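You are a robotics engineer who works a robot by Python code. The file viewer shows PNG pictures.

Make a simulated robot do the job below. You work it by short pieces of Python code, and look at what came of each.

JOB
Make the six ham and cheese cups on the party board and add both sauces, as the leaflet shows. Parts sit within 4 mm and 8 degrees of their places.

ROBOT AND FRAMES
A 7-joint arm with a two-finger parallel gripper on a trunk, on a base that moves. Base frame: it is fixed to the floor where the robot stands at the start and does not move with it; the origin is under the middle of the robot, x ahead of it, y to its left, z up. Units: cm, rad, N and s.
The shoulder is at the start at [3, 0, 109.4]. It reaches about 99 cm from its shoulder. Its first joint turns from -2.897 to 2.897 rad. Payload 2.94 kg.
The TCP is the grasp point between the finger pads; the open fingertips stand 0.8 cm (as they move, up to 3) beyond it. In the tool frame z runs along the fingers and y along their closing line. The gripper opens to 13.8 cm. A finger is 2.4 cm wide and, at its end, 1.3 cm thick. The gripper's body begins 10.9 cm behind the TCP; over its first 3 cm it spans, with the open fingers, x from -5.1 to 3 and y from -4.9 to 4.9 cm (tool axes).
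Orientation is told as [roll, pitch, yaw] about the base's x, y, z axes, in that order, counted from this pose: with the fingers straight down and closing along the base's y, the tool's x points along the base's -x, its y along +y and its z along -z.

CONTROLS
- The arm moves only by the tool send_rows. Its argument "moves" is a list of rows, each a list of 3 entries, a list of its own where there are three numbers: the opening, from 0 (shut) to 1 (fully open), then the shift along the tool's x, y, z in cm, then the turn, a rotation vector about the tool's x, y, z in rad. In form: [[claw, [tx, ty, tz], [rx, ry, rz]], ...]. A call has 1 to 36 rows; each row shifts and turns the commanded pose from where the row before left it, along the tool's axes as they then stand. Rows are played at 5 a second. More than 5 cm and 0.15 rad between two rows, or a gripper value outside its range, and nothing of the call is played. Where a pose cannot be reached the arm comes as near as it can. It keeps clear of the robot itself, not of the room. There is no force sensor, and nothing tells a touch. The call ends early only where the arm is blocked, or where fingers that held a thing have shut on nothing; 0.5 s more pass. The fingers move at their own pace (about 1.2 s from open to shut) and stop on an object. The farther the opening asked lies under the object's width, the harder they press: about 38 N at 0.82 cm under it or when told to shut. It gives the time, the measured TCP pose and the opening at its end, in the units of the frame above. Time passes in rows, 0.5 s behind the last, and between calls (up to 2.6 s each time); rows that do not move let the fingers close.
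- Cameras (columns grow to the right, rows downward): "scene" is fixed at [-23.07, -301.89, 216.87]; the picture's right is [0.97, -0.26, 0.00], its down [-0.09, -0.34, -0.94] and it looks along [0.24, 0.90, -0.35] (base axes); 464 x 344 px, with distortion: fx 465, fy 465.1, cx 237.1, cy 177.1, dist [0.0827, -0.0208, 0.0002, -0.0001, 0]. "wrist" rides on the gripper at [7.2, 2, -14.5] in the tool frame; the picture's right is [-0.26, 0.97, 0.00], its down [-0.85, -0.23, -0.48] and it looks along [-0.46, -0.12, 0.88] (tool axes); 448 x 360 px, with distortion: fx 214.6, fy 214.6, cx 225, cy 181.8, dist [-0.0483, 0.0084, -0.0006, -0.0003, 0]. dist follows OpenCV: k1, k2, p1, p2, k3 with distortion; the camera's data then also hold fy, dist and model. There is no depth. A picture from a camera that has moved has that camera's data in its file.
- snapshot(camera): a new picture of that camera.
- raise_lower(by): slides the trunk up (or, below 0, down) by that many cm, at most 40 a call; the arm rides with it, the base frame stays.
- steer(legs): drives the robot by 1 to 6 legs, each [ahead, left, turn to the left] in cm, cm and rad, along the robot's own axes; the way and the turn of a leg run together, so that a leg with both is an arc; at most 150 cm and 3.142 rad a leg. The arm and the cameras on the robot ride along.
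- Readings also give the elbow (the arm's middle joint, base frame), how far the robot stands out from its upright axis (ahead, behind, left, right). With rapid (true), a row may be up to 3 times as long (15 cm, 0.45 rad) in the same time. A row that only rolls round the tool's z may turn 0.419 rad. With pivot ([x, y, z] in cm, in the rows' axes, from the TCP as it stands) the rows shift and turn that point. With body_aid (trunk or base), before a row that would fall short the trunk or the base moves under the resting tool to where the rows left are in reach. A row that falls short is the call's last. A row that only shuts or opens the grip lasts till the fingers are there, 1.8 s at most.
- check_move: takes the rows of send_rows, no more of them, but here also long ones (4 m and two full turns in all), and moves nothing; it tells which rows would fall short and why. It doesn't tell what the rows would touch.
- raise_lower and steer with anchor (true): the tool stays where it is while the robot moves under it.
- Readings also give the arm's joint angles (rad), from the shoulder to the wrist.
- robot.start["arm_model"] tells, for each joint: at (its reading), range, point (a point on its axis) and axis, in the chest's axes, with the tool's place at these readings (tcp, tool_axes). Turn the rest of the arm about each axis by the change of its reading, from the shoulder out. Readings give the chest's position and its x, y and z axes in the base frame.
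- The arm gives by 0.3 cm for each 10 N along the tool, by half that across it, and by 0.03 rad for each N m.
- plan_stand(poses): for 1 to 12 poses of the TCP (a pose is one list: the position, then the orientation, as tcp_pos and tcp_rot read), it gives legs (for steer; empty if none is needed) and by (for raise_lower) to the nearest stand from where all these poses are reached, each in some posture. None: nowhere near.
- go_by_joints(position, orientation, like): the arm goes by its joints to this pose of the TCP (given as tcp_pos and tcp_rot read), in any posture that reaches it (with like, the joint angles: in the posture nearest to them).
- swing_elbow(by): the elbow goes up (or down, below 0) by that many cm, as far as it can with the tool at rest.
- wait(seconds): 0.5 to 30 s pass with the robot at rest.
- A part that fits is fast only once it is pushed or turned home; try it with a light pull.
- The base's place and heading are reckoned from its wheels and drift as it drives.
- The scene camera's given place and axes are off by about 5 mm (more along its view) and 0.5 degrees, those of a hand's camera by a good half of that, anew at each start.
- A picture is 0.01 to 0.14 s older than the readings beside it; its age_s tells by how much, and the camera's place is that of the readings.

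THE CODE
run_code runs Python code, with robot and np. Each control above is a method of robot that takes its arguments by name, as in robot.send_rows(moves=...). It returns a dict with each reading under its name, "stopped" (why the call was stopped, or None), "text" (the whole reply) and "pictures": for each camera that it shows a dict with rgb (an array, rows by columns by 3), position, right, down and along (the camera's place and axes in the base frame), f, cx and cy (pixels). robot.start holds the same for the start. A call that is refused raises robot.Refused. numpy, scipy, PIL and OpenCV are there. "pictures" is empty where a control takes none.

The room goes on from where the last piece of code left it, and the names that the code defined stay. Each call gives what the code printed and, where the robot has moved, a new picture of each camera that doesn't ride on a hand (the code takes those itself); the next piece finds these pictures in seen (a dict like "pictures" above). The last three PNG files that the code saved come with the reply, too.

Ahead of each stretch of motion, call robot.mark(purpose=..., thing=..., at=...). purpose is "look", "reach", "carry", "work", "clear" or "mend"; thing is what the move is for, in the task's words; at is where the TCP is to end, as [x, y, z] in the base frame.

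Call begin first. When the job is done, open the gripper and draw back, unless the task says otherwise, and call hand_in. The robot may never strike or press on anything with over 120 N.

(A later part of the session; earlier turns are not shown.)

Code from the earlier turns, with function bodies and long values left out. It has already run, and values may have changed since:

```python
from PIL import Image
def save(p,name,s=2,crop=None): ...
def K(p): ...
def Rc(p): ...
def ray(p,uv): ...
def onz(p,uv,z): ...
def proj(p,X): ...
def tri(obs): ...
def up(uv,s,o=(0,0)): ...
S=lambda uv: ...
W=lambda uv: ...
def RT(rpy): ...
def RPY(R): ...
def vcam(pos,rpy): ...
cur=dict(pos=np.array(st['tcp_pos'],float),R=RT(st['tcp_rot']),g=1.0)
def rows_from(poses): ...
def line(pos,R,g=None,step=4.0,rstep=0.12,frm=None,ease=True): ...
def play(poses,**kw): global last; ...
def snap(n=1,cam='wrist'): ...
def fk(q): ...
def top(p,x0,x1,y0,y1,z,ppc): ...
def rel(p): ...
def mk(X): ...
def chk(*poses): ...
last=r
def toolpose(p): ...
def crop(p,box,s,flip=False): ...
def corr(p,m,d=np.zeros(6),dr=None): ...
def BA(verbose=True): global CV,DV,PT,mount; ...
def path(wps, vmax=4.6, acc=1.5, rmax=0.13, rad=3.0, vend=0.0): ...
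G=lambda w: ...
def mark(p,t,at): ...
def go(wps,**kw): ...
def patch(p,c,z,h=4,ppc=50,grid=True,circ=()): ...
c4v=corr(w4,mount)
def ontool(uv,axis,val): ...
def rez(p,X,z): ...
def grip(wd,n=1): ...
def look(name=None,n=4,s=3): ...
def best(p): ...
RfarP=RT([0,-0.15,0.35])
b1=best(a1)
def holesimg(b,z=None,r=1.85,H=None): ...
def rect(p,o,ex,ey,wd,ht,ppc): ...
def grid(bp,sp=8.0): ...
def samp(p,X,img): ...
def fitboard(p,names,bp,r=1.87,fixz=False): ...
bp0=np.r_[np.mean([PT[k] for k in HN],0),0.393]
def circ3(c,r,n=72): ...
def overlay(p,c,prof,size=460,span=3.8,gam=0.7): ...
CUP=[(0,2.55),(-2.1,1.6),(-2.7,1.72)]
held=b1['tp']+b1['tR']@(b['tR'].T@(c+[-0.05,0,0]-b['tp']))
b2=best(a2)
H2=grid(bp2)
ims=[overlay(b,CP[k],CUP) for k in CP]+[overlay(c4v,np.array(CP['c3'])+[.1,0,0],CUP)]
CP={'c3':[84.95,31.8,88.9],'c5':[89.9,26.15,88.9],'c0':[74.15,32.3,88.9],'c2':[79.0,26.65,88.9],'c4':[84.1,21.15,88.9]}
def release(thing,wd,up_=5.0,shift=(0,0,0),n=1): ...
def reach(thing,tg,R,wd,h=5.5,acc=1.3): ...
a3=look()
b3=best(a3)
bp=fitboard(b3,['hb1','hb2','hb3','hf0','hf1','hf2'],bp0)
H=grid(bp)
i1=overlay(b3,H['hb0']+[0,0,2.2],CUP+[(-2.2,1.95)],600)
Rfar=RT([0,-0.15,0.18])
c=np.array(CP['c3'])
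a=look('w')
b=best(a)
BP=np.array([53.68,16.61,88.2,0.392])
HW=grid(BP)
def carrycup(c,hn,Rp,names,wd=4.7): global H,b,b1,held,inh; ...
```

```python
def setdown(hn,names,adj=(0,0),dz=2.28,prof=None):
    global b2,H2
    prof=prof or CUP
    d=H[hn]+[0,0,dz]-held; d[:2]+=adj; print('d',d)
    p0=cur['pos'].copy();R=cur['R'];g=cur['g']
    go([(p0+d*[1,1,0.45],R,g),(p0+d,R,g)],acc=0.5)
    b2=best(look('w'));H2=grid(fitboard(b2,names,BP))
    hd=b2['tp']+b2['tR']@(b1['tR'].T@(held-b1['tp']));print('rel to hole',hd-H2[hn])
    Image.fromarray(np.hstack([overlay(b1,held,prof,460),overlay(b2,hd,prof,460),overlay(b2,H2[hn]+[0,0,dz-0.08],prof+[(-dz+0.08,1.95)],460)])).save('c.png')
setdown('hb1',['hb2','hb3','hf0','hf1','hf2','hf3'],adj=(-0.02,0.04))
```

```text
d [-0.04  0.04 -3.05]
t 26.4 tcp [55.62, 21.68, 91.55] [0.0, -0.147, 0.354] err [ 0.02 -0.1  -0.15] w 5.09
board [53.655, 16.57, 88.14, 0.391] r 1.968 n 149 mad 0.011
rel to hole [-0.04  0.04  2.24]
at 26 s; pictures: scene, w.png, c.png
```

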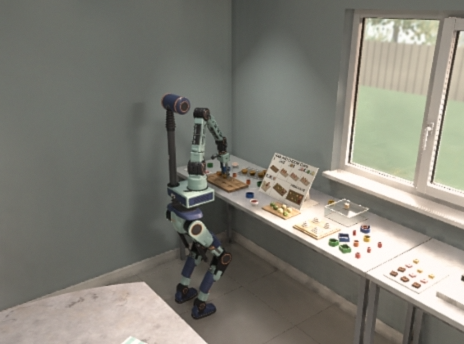

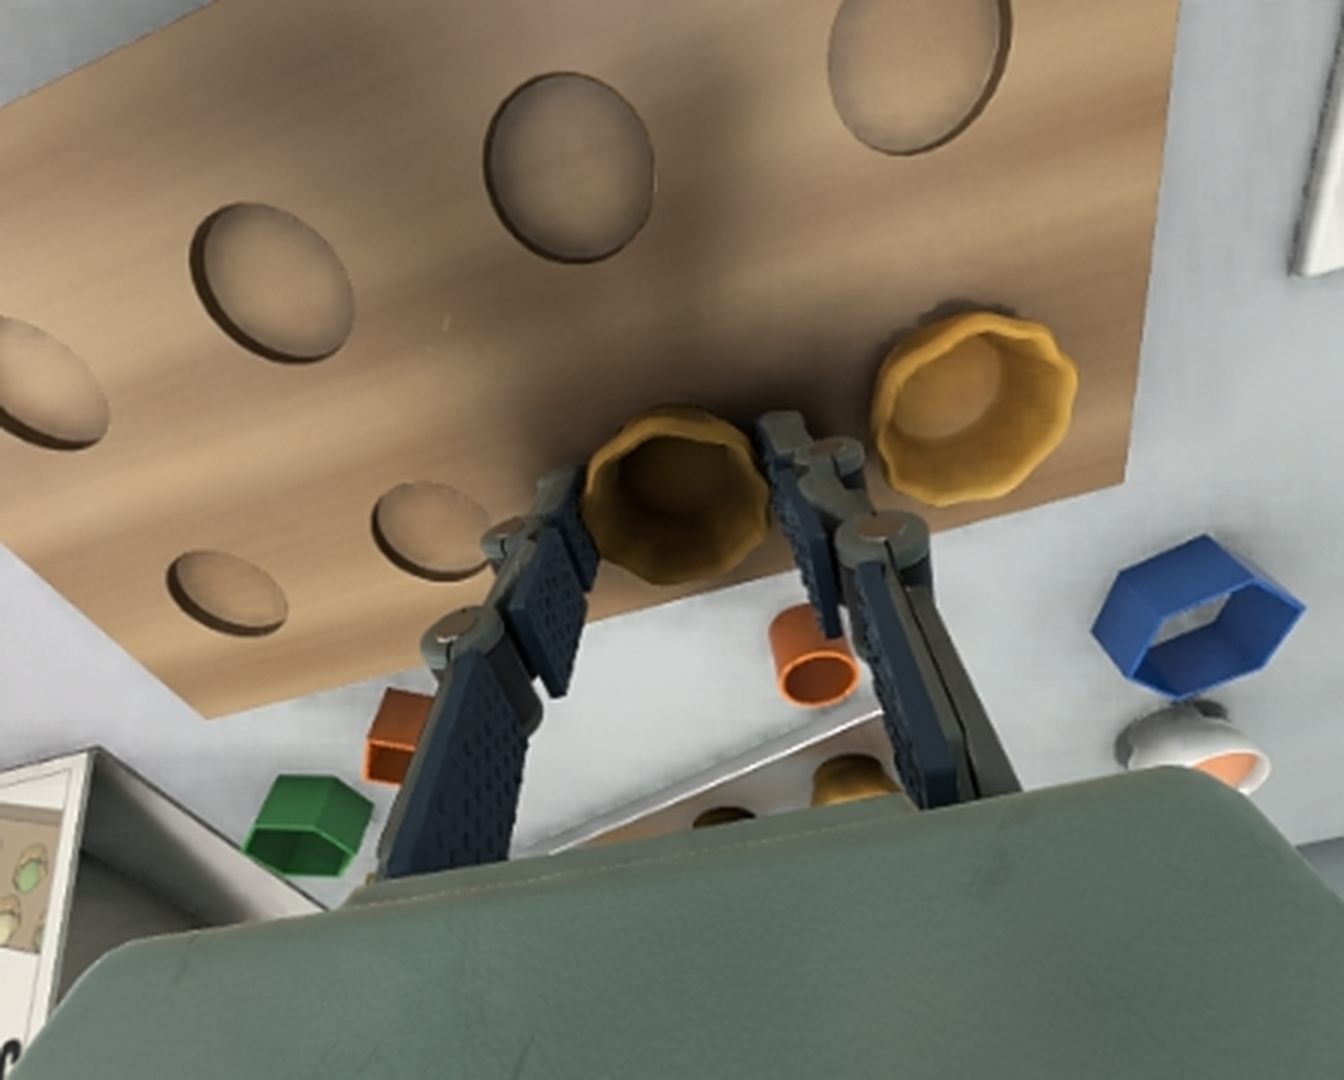

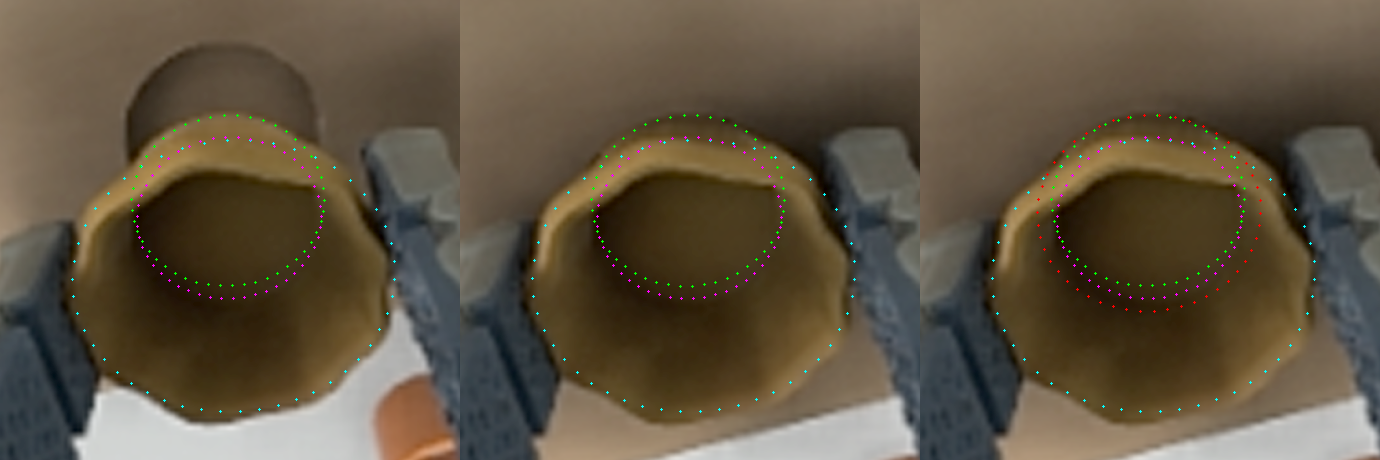

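```python
def after(hn,names,prof=None,dz=2.2):
    global b3,H3
    b3=best(look());H3=grid(fitboard(b3,names,BP))
    Image.fromarray(np.hstack([overlay(b3,H3[k]+[0,0,dz],(prof or CUP)+[(-dz,1.95)],460) for k in hn])).save('d.png')
release('pastry cup',6.5)
after(['hb0','hb1'],['hb2','hb3','hf0','hf1','hf2','hf3'])
c=np.array(CP['c5'])
reach('pastry cup',c-Rfar[:,2]*1.5,Rfar,6.5,h=6)
carrycup(c,'hb2',RfarP,['hb3','hf1','hf2','hf3'])
```

```text
t 28.3 tcp [55.71, 21.79, 96.59] [0.0, -0.147, 0.354] err [ 0.11  0.01 -0.11] w 6.45
board [53.665, 16.595, 88.296, 0.391] r 1.969 n 171 mad 0.017
t 31.2 tcp [89.64, 25.93, 90.3] [0.002, -0.146, 0.185] err [-0.04 -0.18 -0.08] w 6.46
t 31.7 tcp [89.64, 25.94, 90.29] [0.002, -0.146, 0.185] err [-0.04 -0.17 -0.09] w 5.08
inhand [-0.08  0.11  1.4 ]
t 34.6 tcp [58.79, 14.25, 94.7] [-0.001, -0.144, 0.352] err [ 0.11  0.01 -0.17] w 5.08
board [53.767, 16.632, 88.123, 0.391] r 1.966 n 121 mad 0.011
held [58.99 14.45 93.39] hole [58.99 14.46 88.12]
at 35 s; pictures: scene, d.png, w.png, c.png
```

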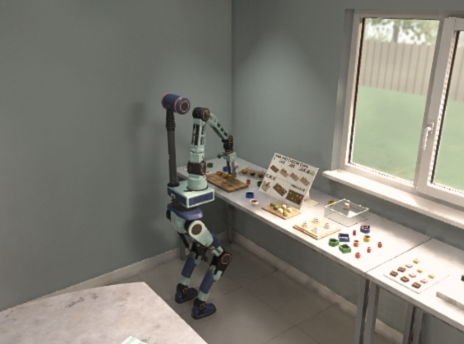

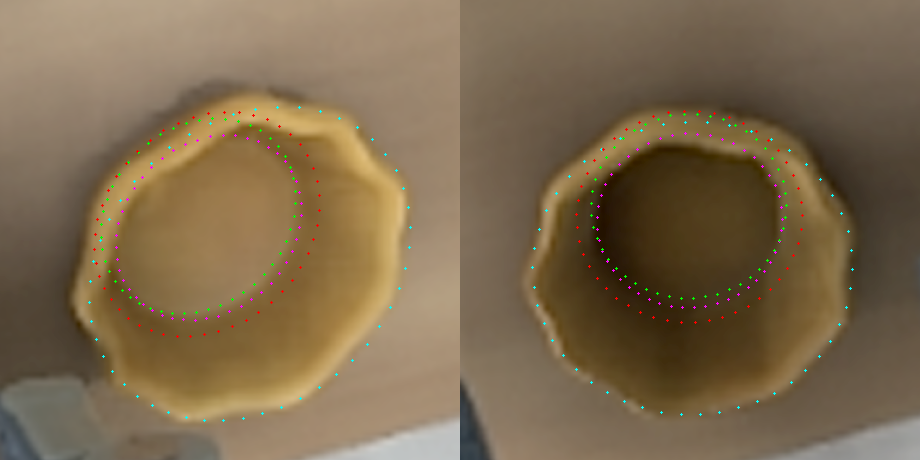

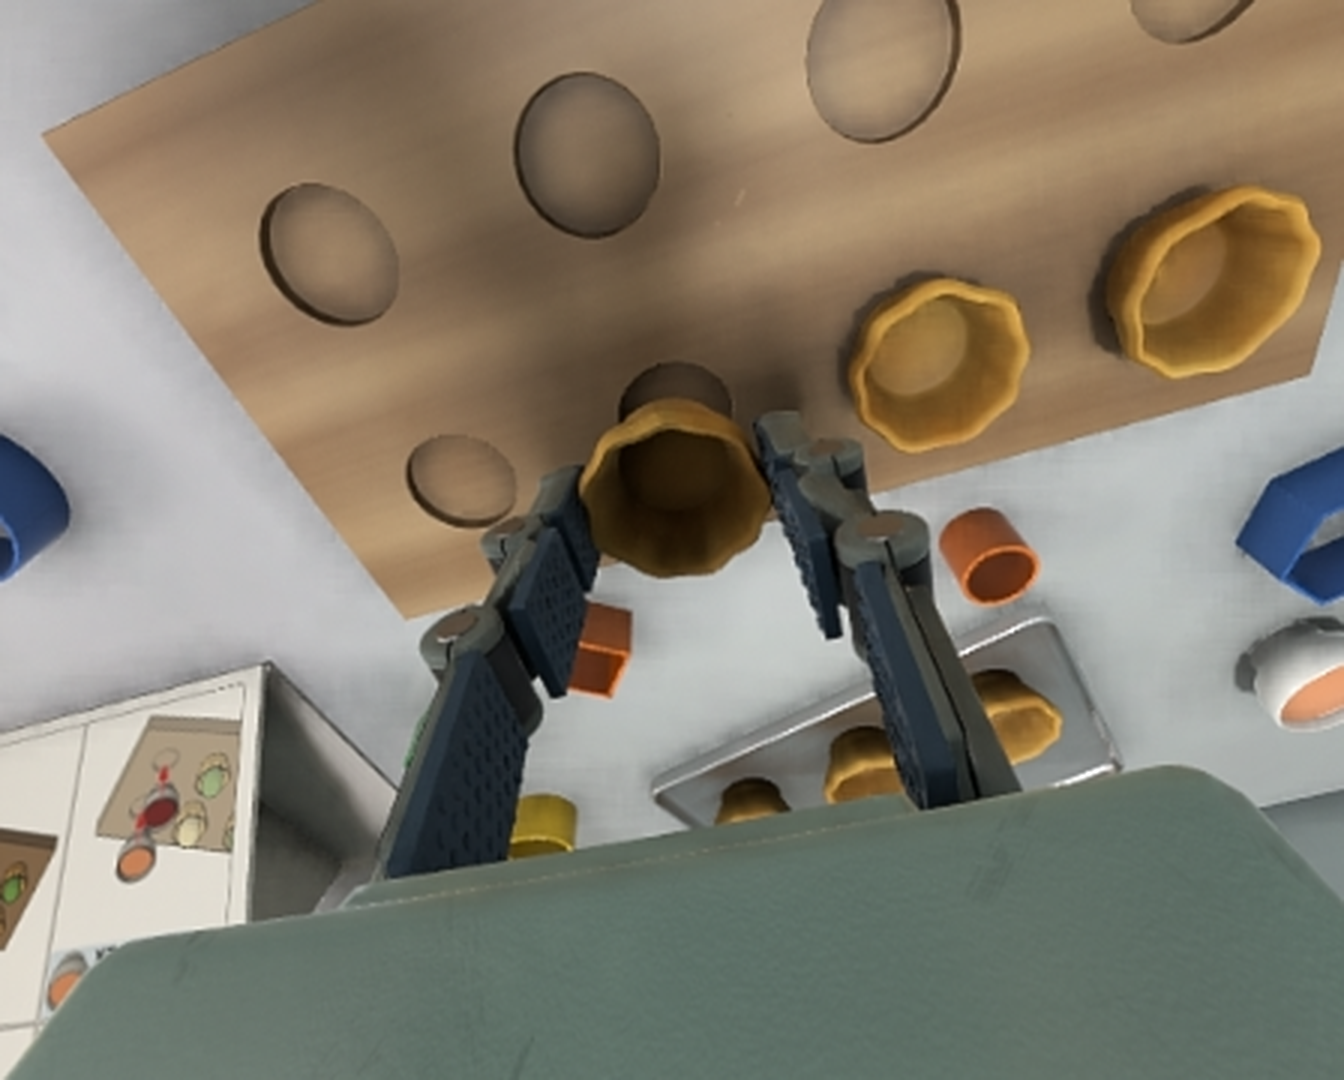

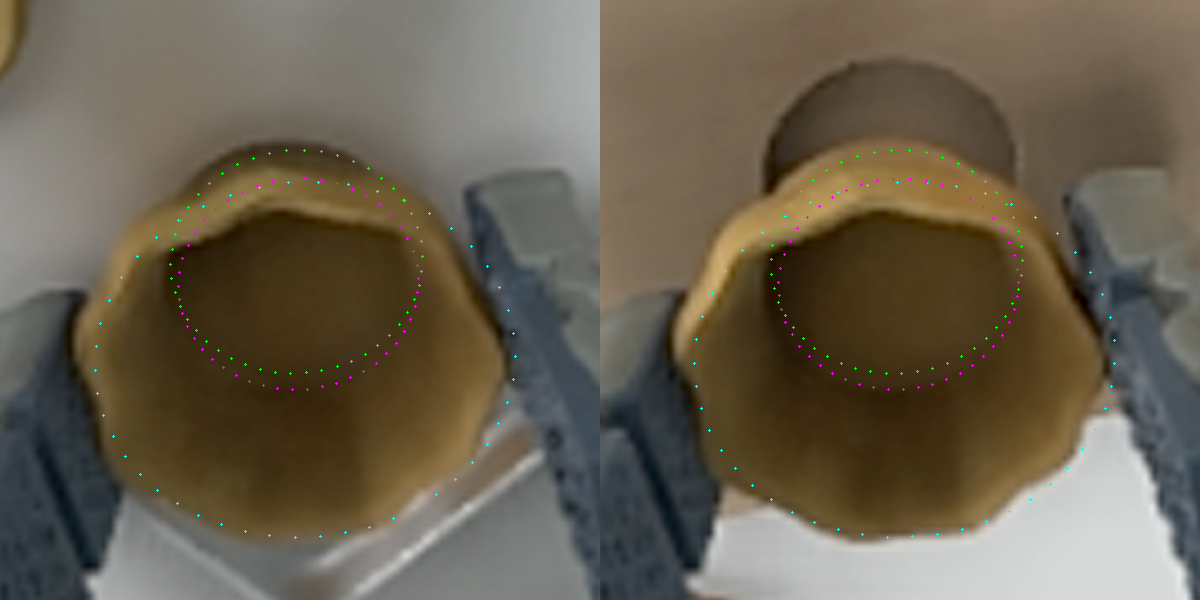

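```python
held=held+[-0.08,-0.15,0];print(b1['tR'].T@(held-b1['tp']))
setdown('hb2',['hb3','hf1','hf2','hf3'])
```

```text
[ 0.05 -0.    1.38]
d [ 0.08  0.16 -2.99]
t 36.0 tcp [58.84, 14.27, 91.67] [-0.003, -0.144, 0.352] err [ 0.09 -0.13 -0.22] w 5.08
board [53.712, 16.612, 88.164, 0.39] r 1.965 n 100 mad 0.01
rel to hole [-0.   -0.06  2.22]
at 36 s; pictures: scene, w.png, c.png
```

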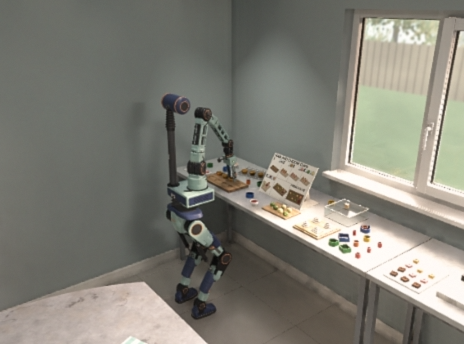

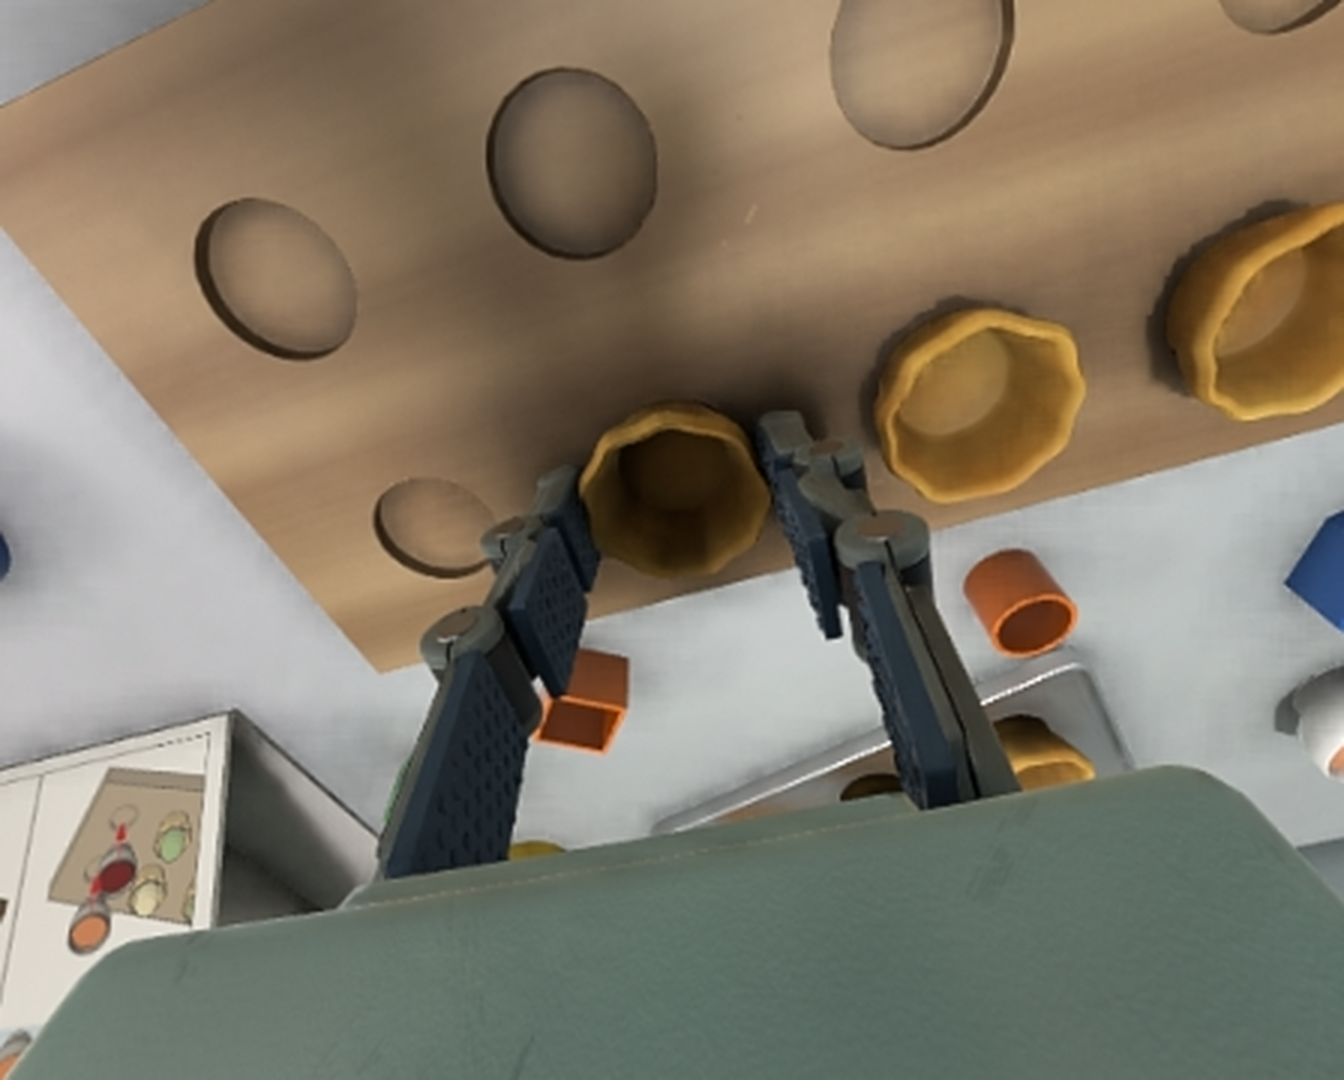

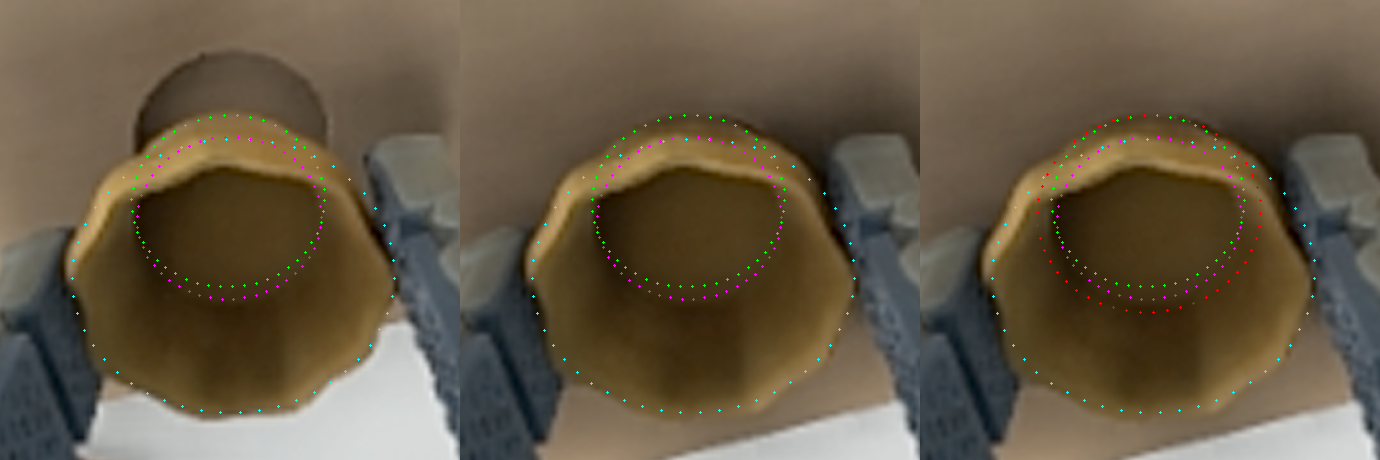

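```python
def carrycup(c,hn,Rp,names,wd=4.7):
    global held,b1,H,b,inh
    grip(wd);b=best(look());inh=b['tR'].T@(np.array(c)-b['tp']);print('inhand',inh);inh[1]=-0.03;c=b['tp']+b['tR']@inh
    assert last['gripper_width']>wd+0.08
    hov=HW[hn]+[0,0,2.7+2.6]-Rp@inh
    mark('carry','pastry cup',hov-[0,0,3.1]);g=cur['g']
    p=cur['pos'];d=(p-hov)*[1,1,0];d/=np.linalg.norm(d)
    go([(p+[0,0,7.0]-d*0.7,cur['R'],g),(hov+d*0.6+[0,0,2.5],Rp,g),(hov,Rp,g)],rad=3.5,acc=1.3)
    b1=best(look('w'));H=grid(fitboard(b1,names,BP))
    held=b1['tp']+b1['tR']@inh;print('held',held,'hole',H[hn])
    Image.fromarray(np.hstack([overlay(b,c,CUP,600),overlay(b1,held,CUP,600)])).save('c.png')
release('pastry cup',6.5)
after(['hb0','hb1','hb2'],['hb3','hf1','hf2','hf3'])
Rn=RT([0,0,0.18]);RnP=RT([0,0,0.35])
c=np.array(CP['c0'])
reach('pastry cup',c+[0,0.05,1.5],Rn,6.5,h=6)
carrycup(c,'hf0',RnP,['hb3','hf1','hf2','hf3'])
```

```text
t 38.1 tcp [58.94, 14.25, 96.79] [-0.001, -0.146, 0.352] err [ 0.19 -0.15 -0.1 ] w 6.49
board [53.739, 16.661, 88.181, 0.392] r 1.972 n 124 mad 0.011
t 40.6 tcp [74.19, 32.22, 90.21] [0.002, 0.001, 0.181] err [ 0.04 -0.13 -0.19] w 6.49
t 41.1 tcp [74.18, 32.23, 90.23] [0.002, 0.001, 0.181] err [ 0.03 -0.12 -0.17] w 4.88
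inhand [-0.02  0.04  1.4 ]
t 44.0 tcp [45.44, 26.06, 94.86] [0.006, 0.002, 0.351] err [ 0.07 -0.13 -0.04] w 4.88
board [53.689, 16.661, 88.133, 0.392] r 1.957 n 96 mad 0.013
held [45.4  26.09 93.5 ] hole [45.41 26.22 88.13]
at 44 s; pictures: scene, d.png, w.png, c.png
```

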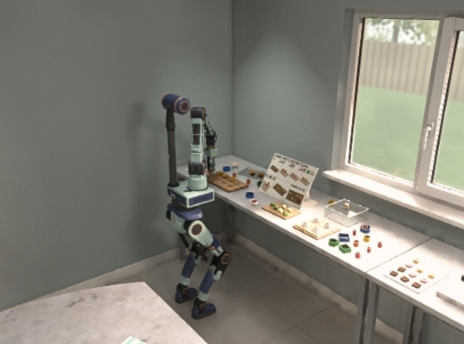

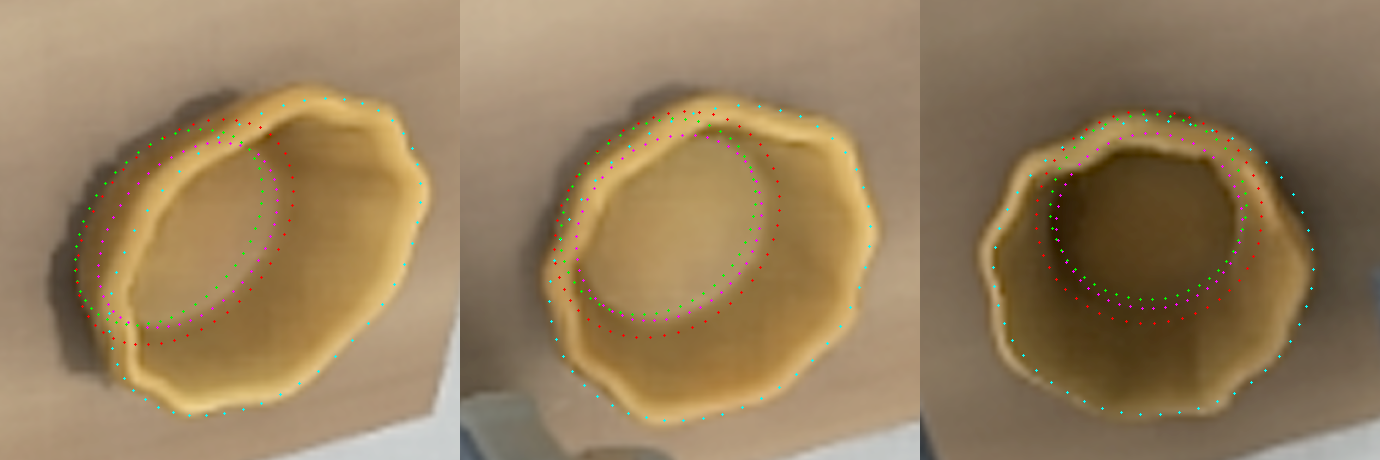

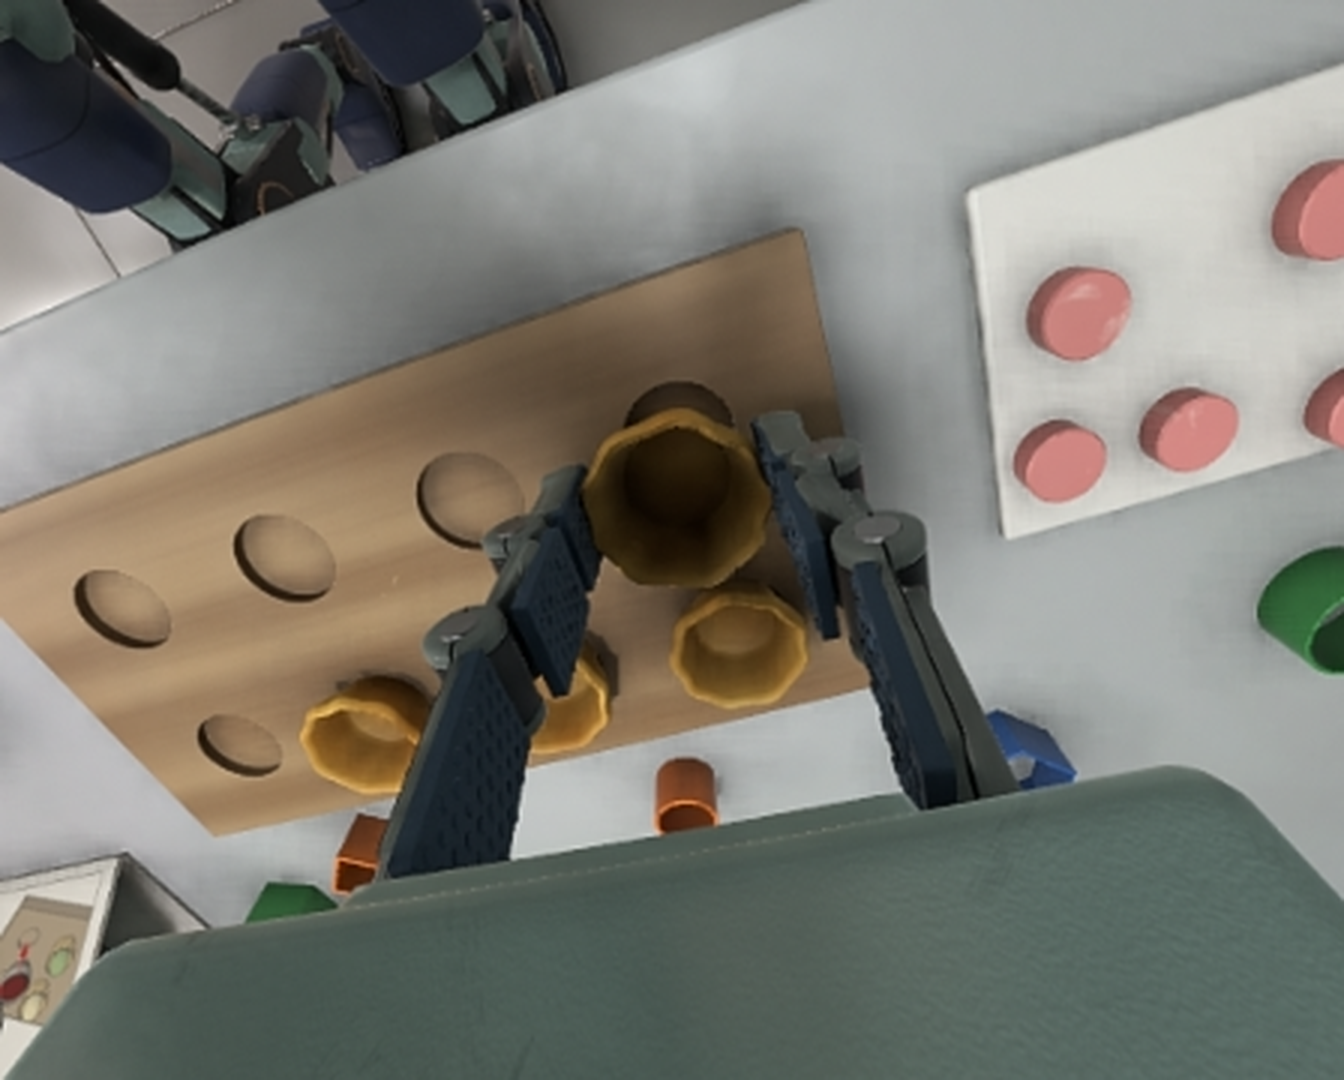

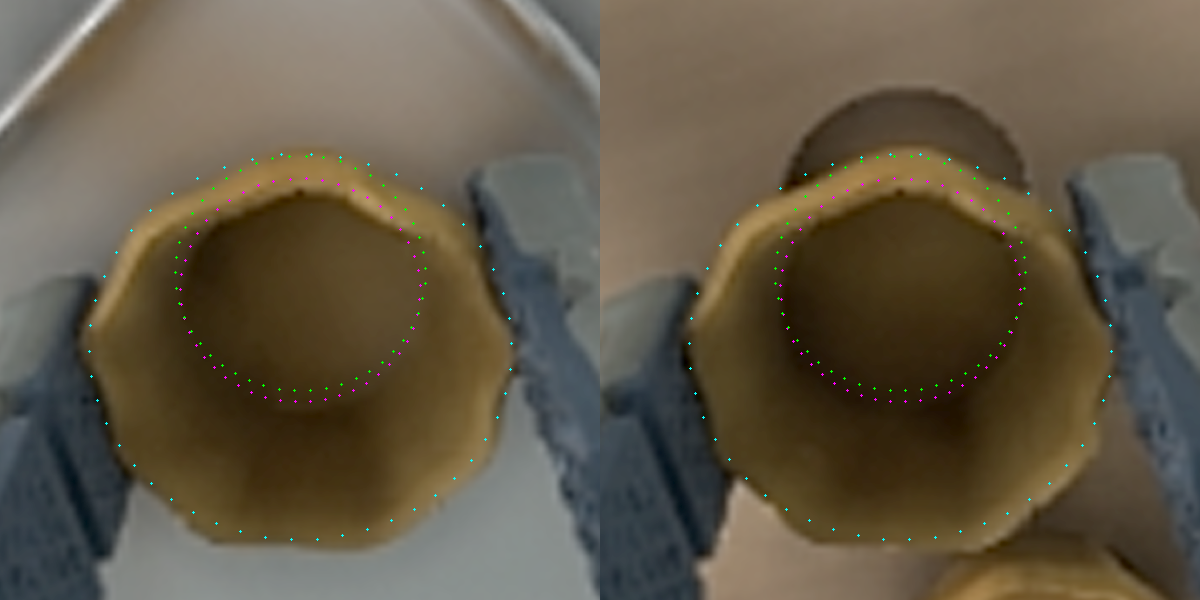

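```python
hamview1=b1
held=held+[0.06,0.0,0]
setdown('hf0',['hb3','hf1','hf2','hf3'],adj=(0,0.02))
```

```text
d [-0.05  0.15 -3.09]
t 45.4 tcp [45.38, 26.26, 91.72] [0.006, 0.004, 0.351] err [ 0.06 -0.09 -0.09] w 4.88
board [53.608, 16.679, 88.225, 0.392] r 1.949 n 85 mad 0.017
rel to hole [0.09 0.06 2.17]
at 45 s; pictures: scene, w.png, c.png
```

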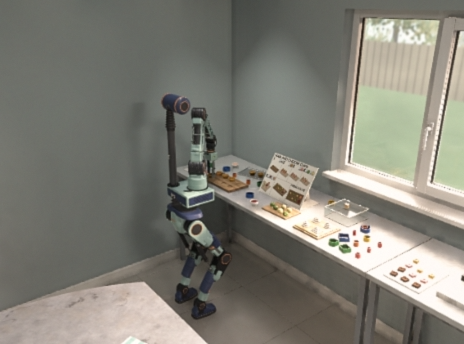

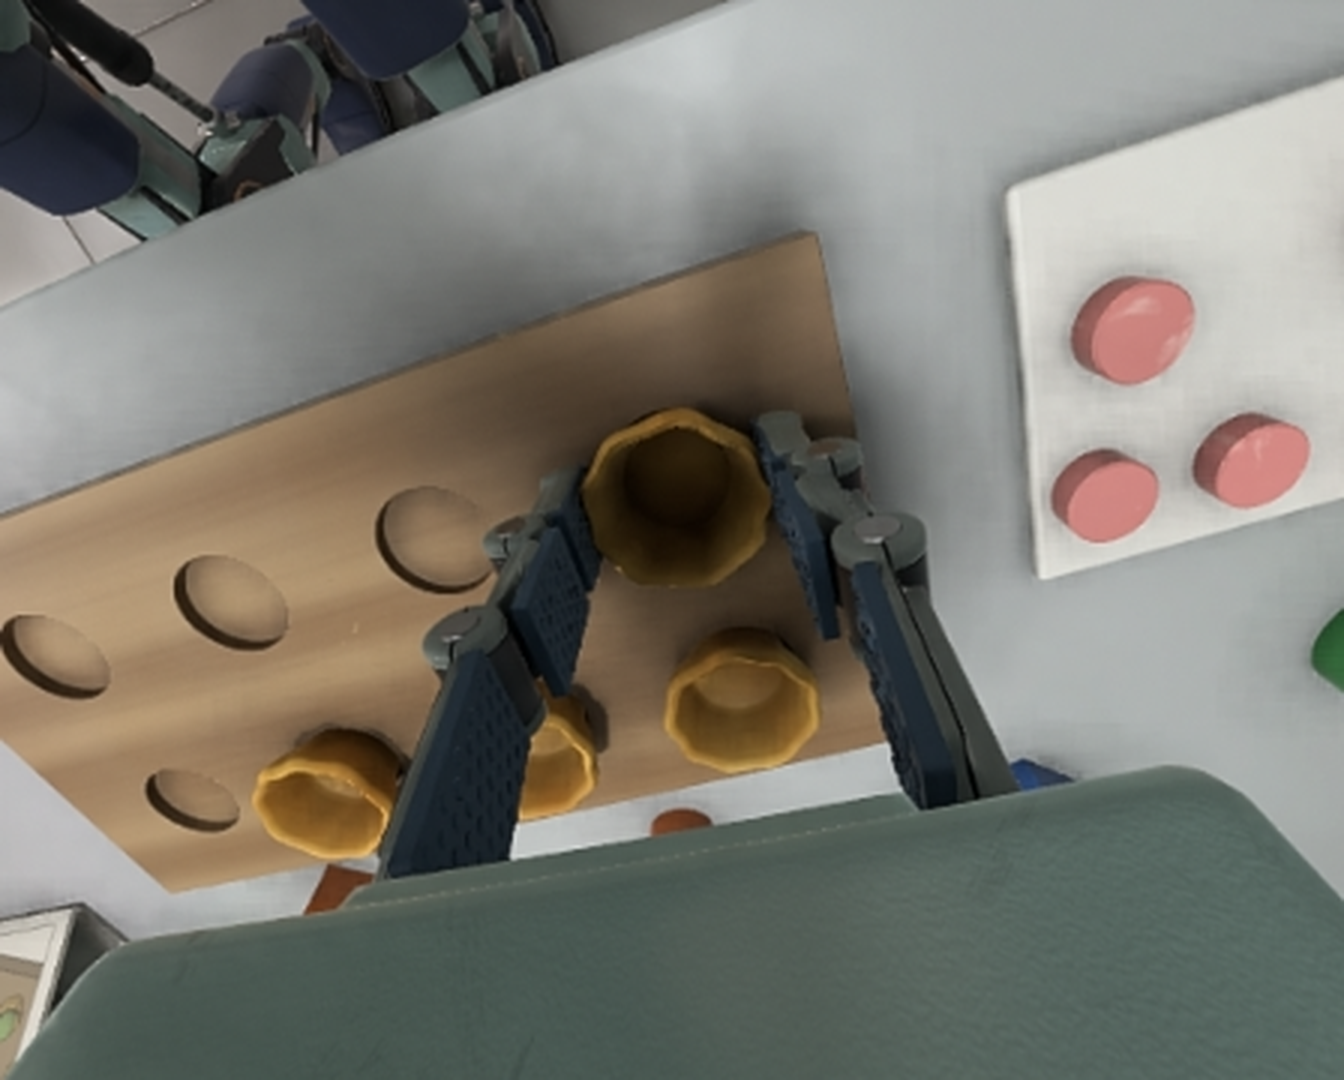

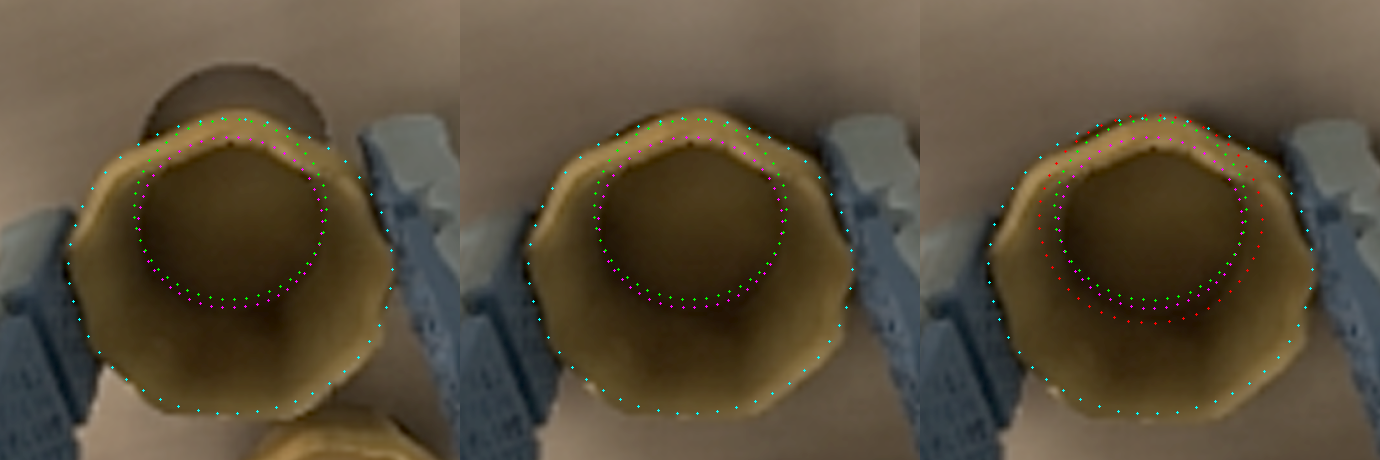

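```python
hamview2=b2
release('pastry cup',6.5)
after(['hb0','hb2','hf0'],['hb3','hf1','hf2','hf3']);hamview3=b3
c=np.array(CP['c2'])
reach('pastry cup',c+[0,0.05,1.5],Rn,6.5,h=6)
carrycup(c,'hf1',RnP,['hb3','hf2','hf3'])
```

```text
t 47.0 tcp [45.43, 26.27, 96.74] [0.006, 0.002, 0.351] err [ 0.11 -0.08 -0.07] w 6.44
board [53.645, 16.581, 88.269, 0.392] r 1.954 n 89 mad 0.016
t 49.7 tcp [79.06, 26.62, 90.05] [-0.002, 0.006, 0.178] err [ 0.06 -0.08 -0.35] w 6.44
t 50.5 tcp [79.08, 26.61, 90.05] [-0.002, 0.006, 0.178] err [ 0.08 -0.09 -0.35] w 5.09
inhand [-0.03 -0.01  1.33]
t 53.3 tcp [48.56, 18.75, 94.79] [0.0, 0.006, 0.348] err [ 0.15 -0.04 -0.04] w 5.09
board [53.599, 16.64, 88.296, 0.393] r 1.952 n 66 mad 0.014
held [48.55 18.76 93.46] hole [48.37 18.8  88.3 ]
at 53 s; pictures: scene, d.png, w.png, c.png
```

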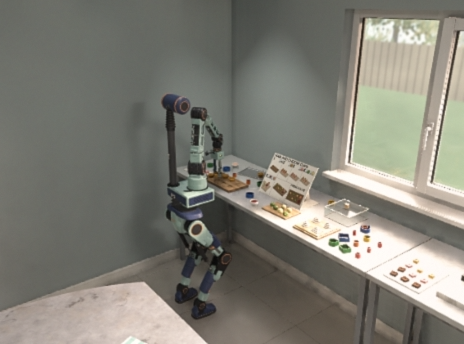

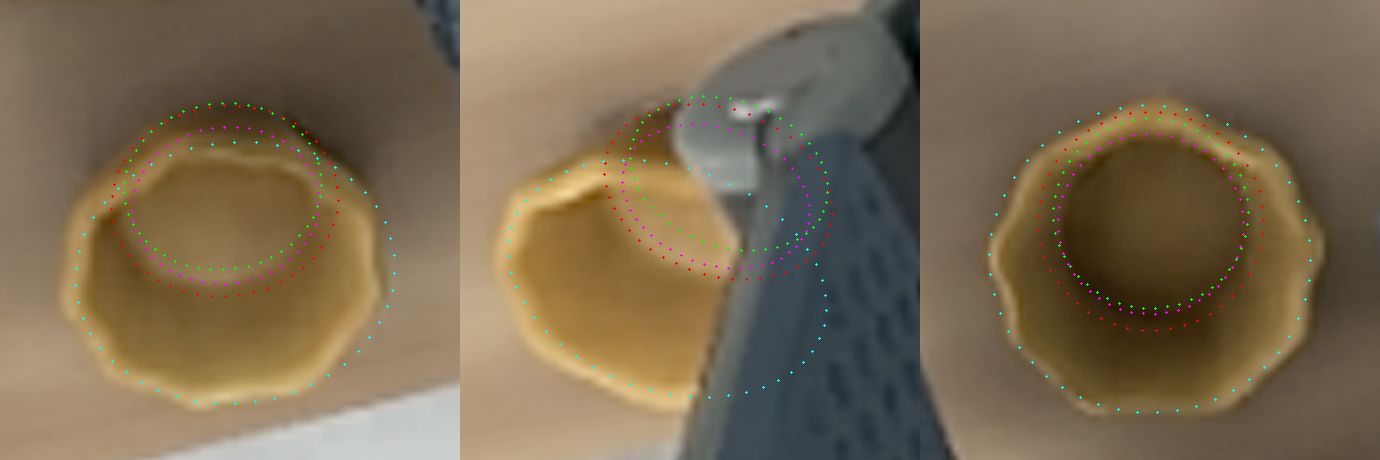

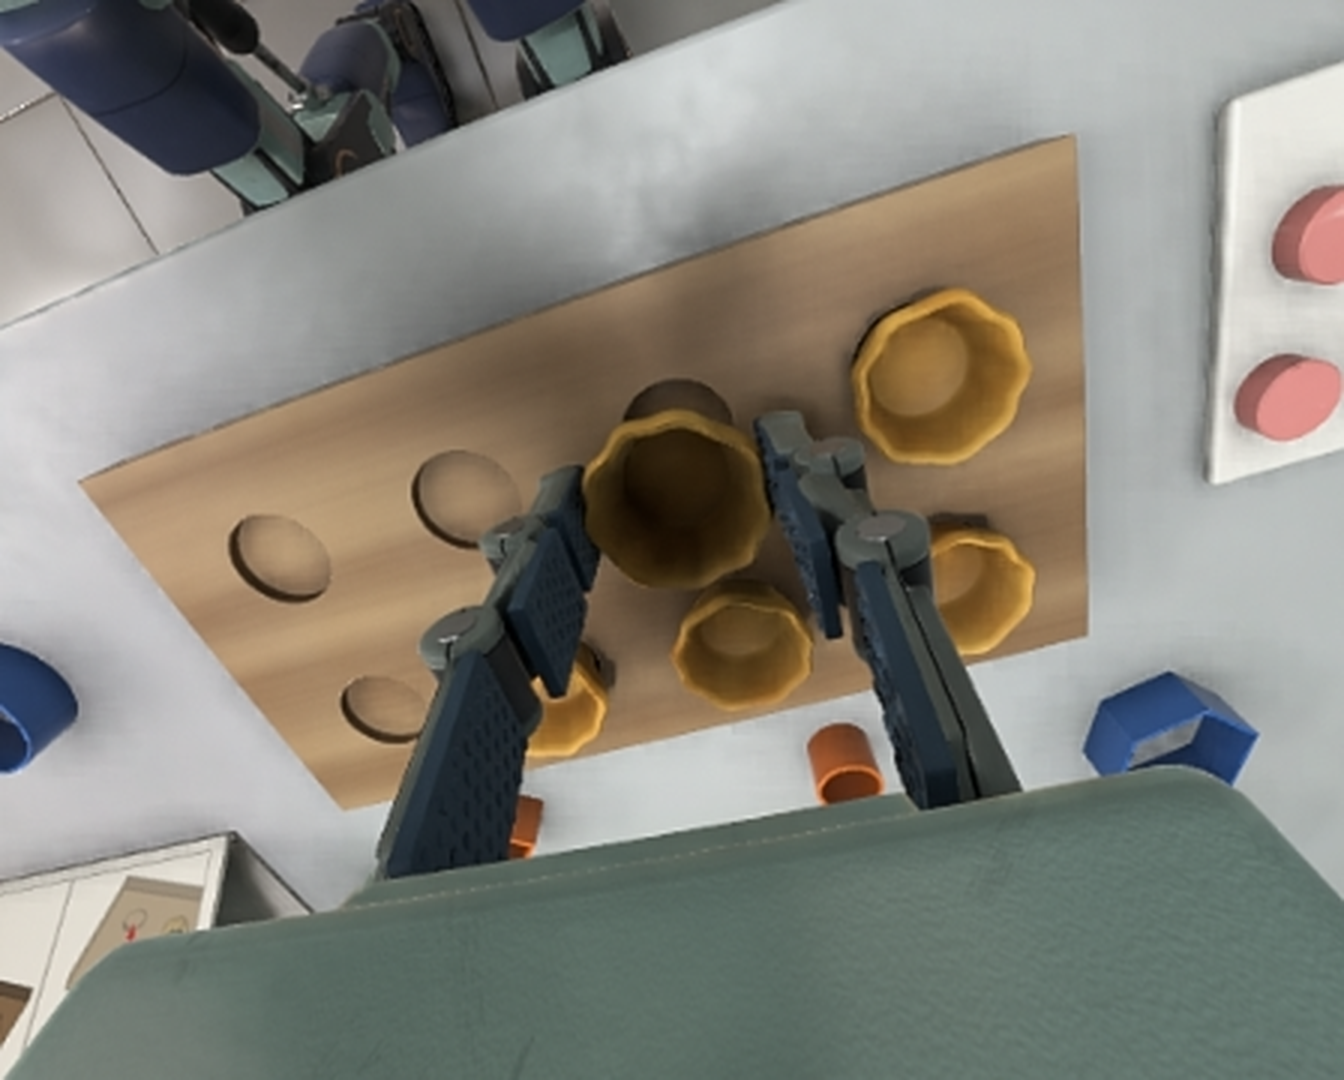

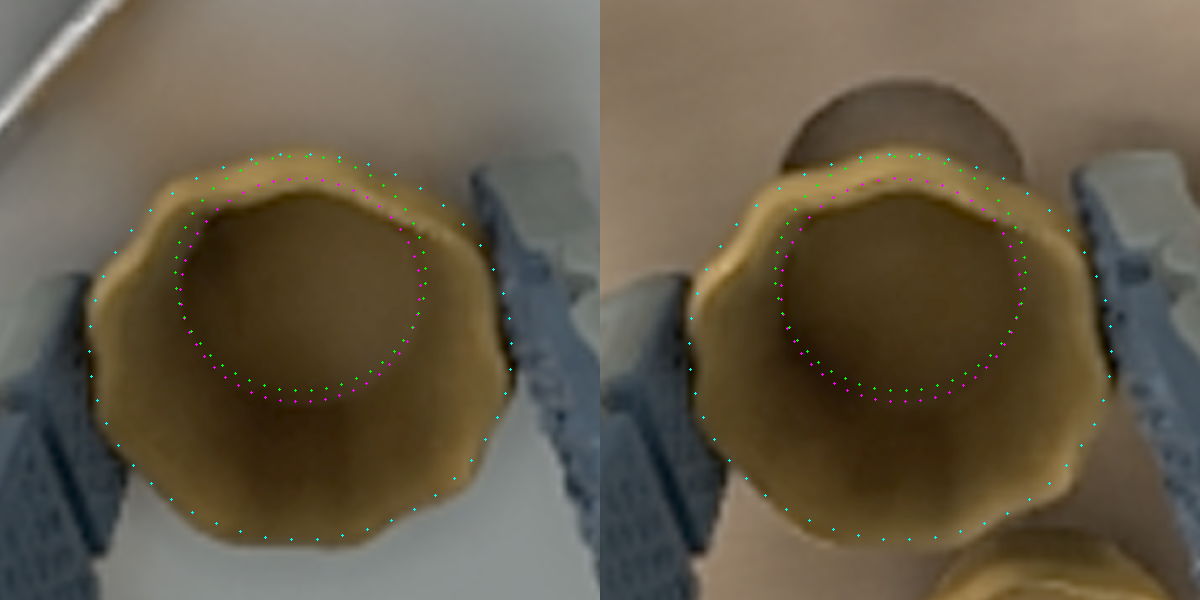

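```python
H=grid(fitboard(b1,['hb3','hf1','hf2','hf3'],BP,fixz=True));print(H['hf1'])
held=held+[0.03,0.0,0]
setdown('hf1',['hb3','hf2','hf3'],adj=(0,0.02))
```

```text
board [53.641, 16.599, 88.2, 0.394] r 1.953 n 79 mad 0.02
[48.41 18.76 88.2 ]
d [-0.17  0.02 -2.98]
t 54.7 tcp [48.23, 18.79, 91.74] [0.001, 0.006, 0.347] err [-0.02 -0.02 -0.11] w 5.09
board [53.691, 16.575, 88.243, 0.394] r 1.954 n 59 mad 0.017
rel to hole [-0.14  0.04  2.2 ]
at 55 s; pictures: scene, w.png, c.png
```

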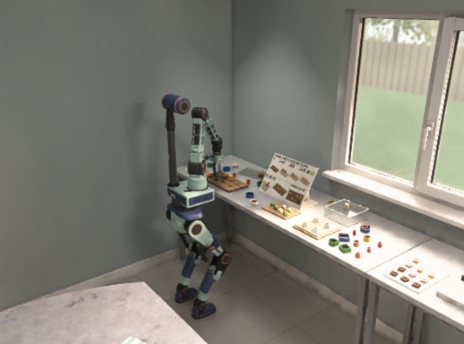

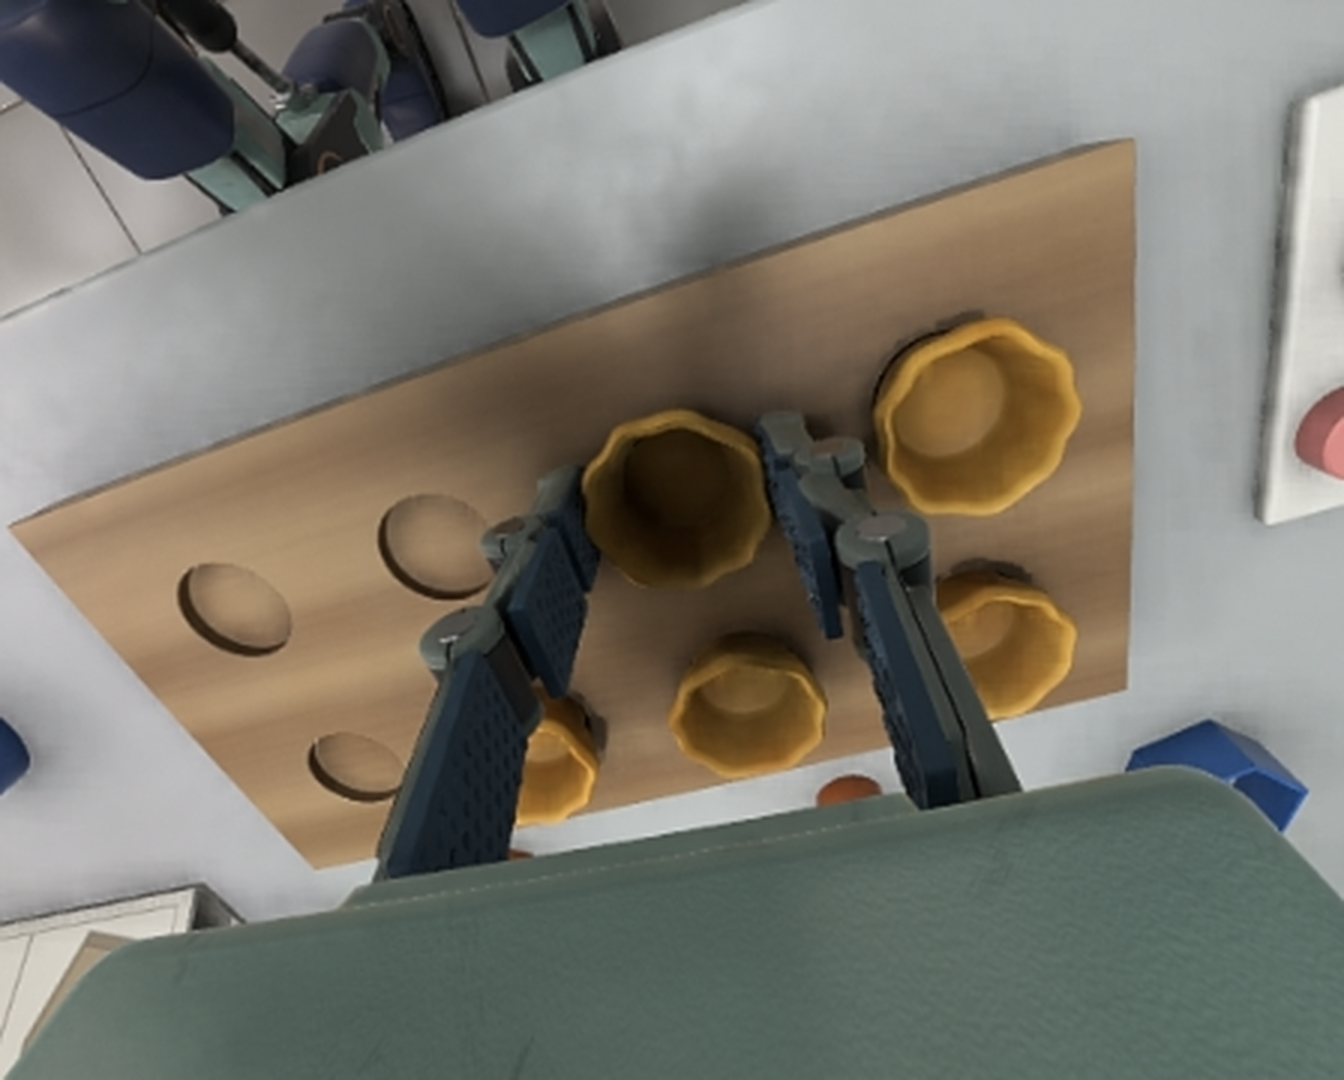

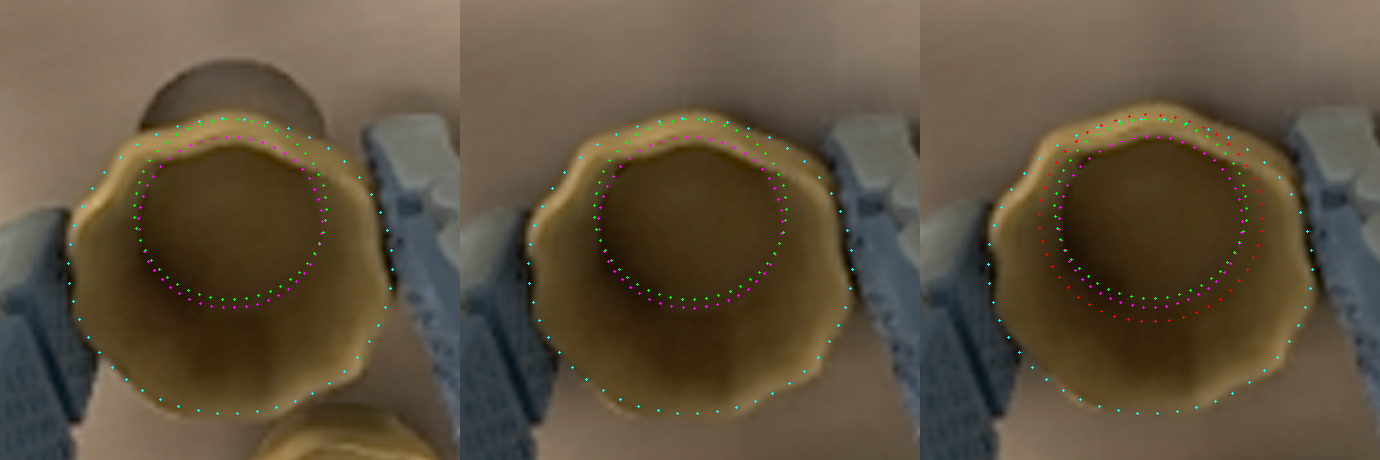

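```python
release('pastry cup',6.5)
after(['hb1','hf0','hf1'],['hb3','hf2','hf3'])
c=np.array(CP['c4'])
Rn=RT([0,0,0.3])
reach('pastry cup',c+[0,0.05,1.6],Rn,6.5,h=6)
carrycup(c,'hf2',RnP,['hb3','hf2','hf3'])
H=grid(fitboard(b1,['hb3','hf2','hf3'],BP,fixz=True));print(H['hf2'])
```

```text
t 56.7 tcp [48.22, 18.67, 96.86] [0.0, 0.006, 0.349] err [-0.03 -0.14  0.01] w 6.47
board [53.652, 16.624, 88.252, 0.395] r 1.958 n 52 mad 0.01
t 59.6 tcp [84.03, 21.31, 90.23] [-0.004, 0.003, 0.304] err [-0.07  0.11 -0.27] w 6.47
t 60.4 tcp [84.03, 21.31, 90.22] [-0.004, 0.003, 0.304] err [-0.07  0.11 -0.28] w 5.09
inhand [-0.01 -0.15  1.47]
t 63.3 tcp [51.35, 11.32, 94.88] [-0.003, 0.007, 0.346] err [-0.14 -0.09 -0.09] w 5.09
board [53.789, 16.6, 88.185, 0.391] r 1.943 n 44 mad 0.014
held [51.4  11.34 93.43] hole [51.61 11.38 88.18]
board [53.789, 16.607, 88.2, 0.39] r 1.941 n 43 mad 0.013
[51.61 11.39 88.2 ]
at 63 s; pictures: scene, d.png, w.png, c.png
```

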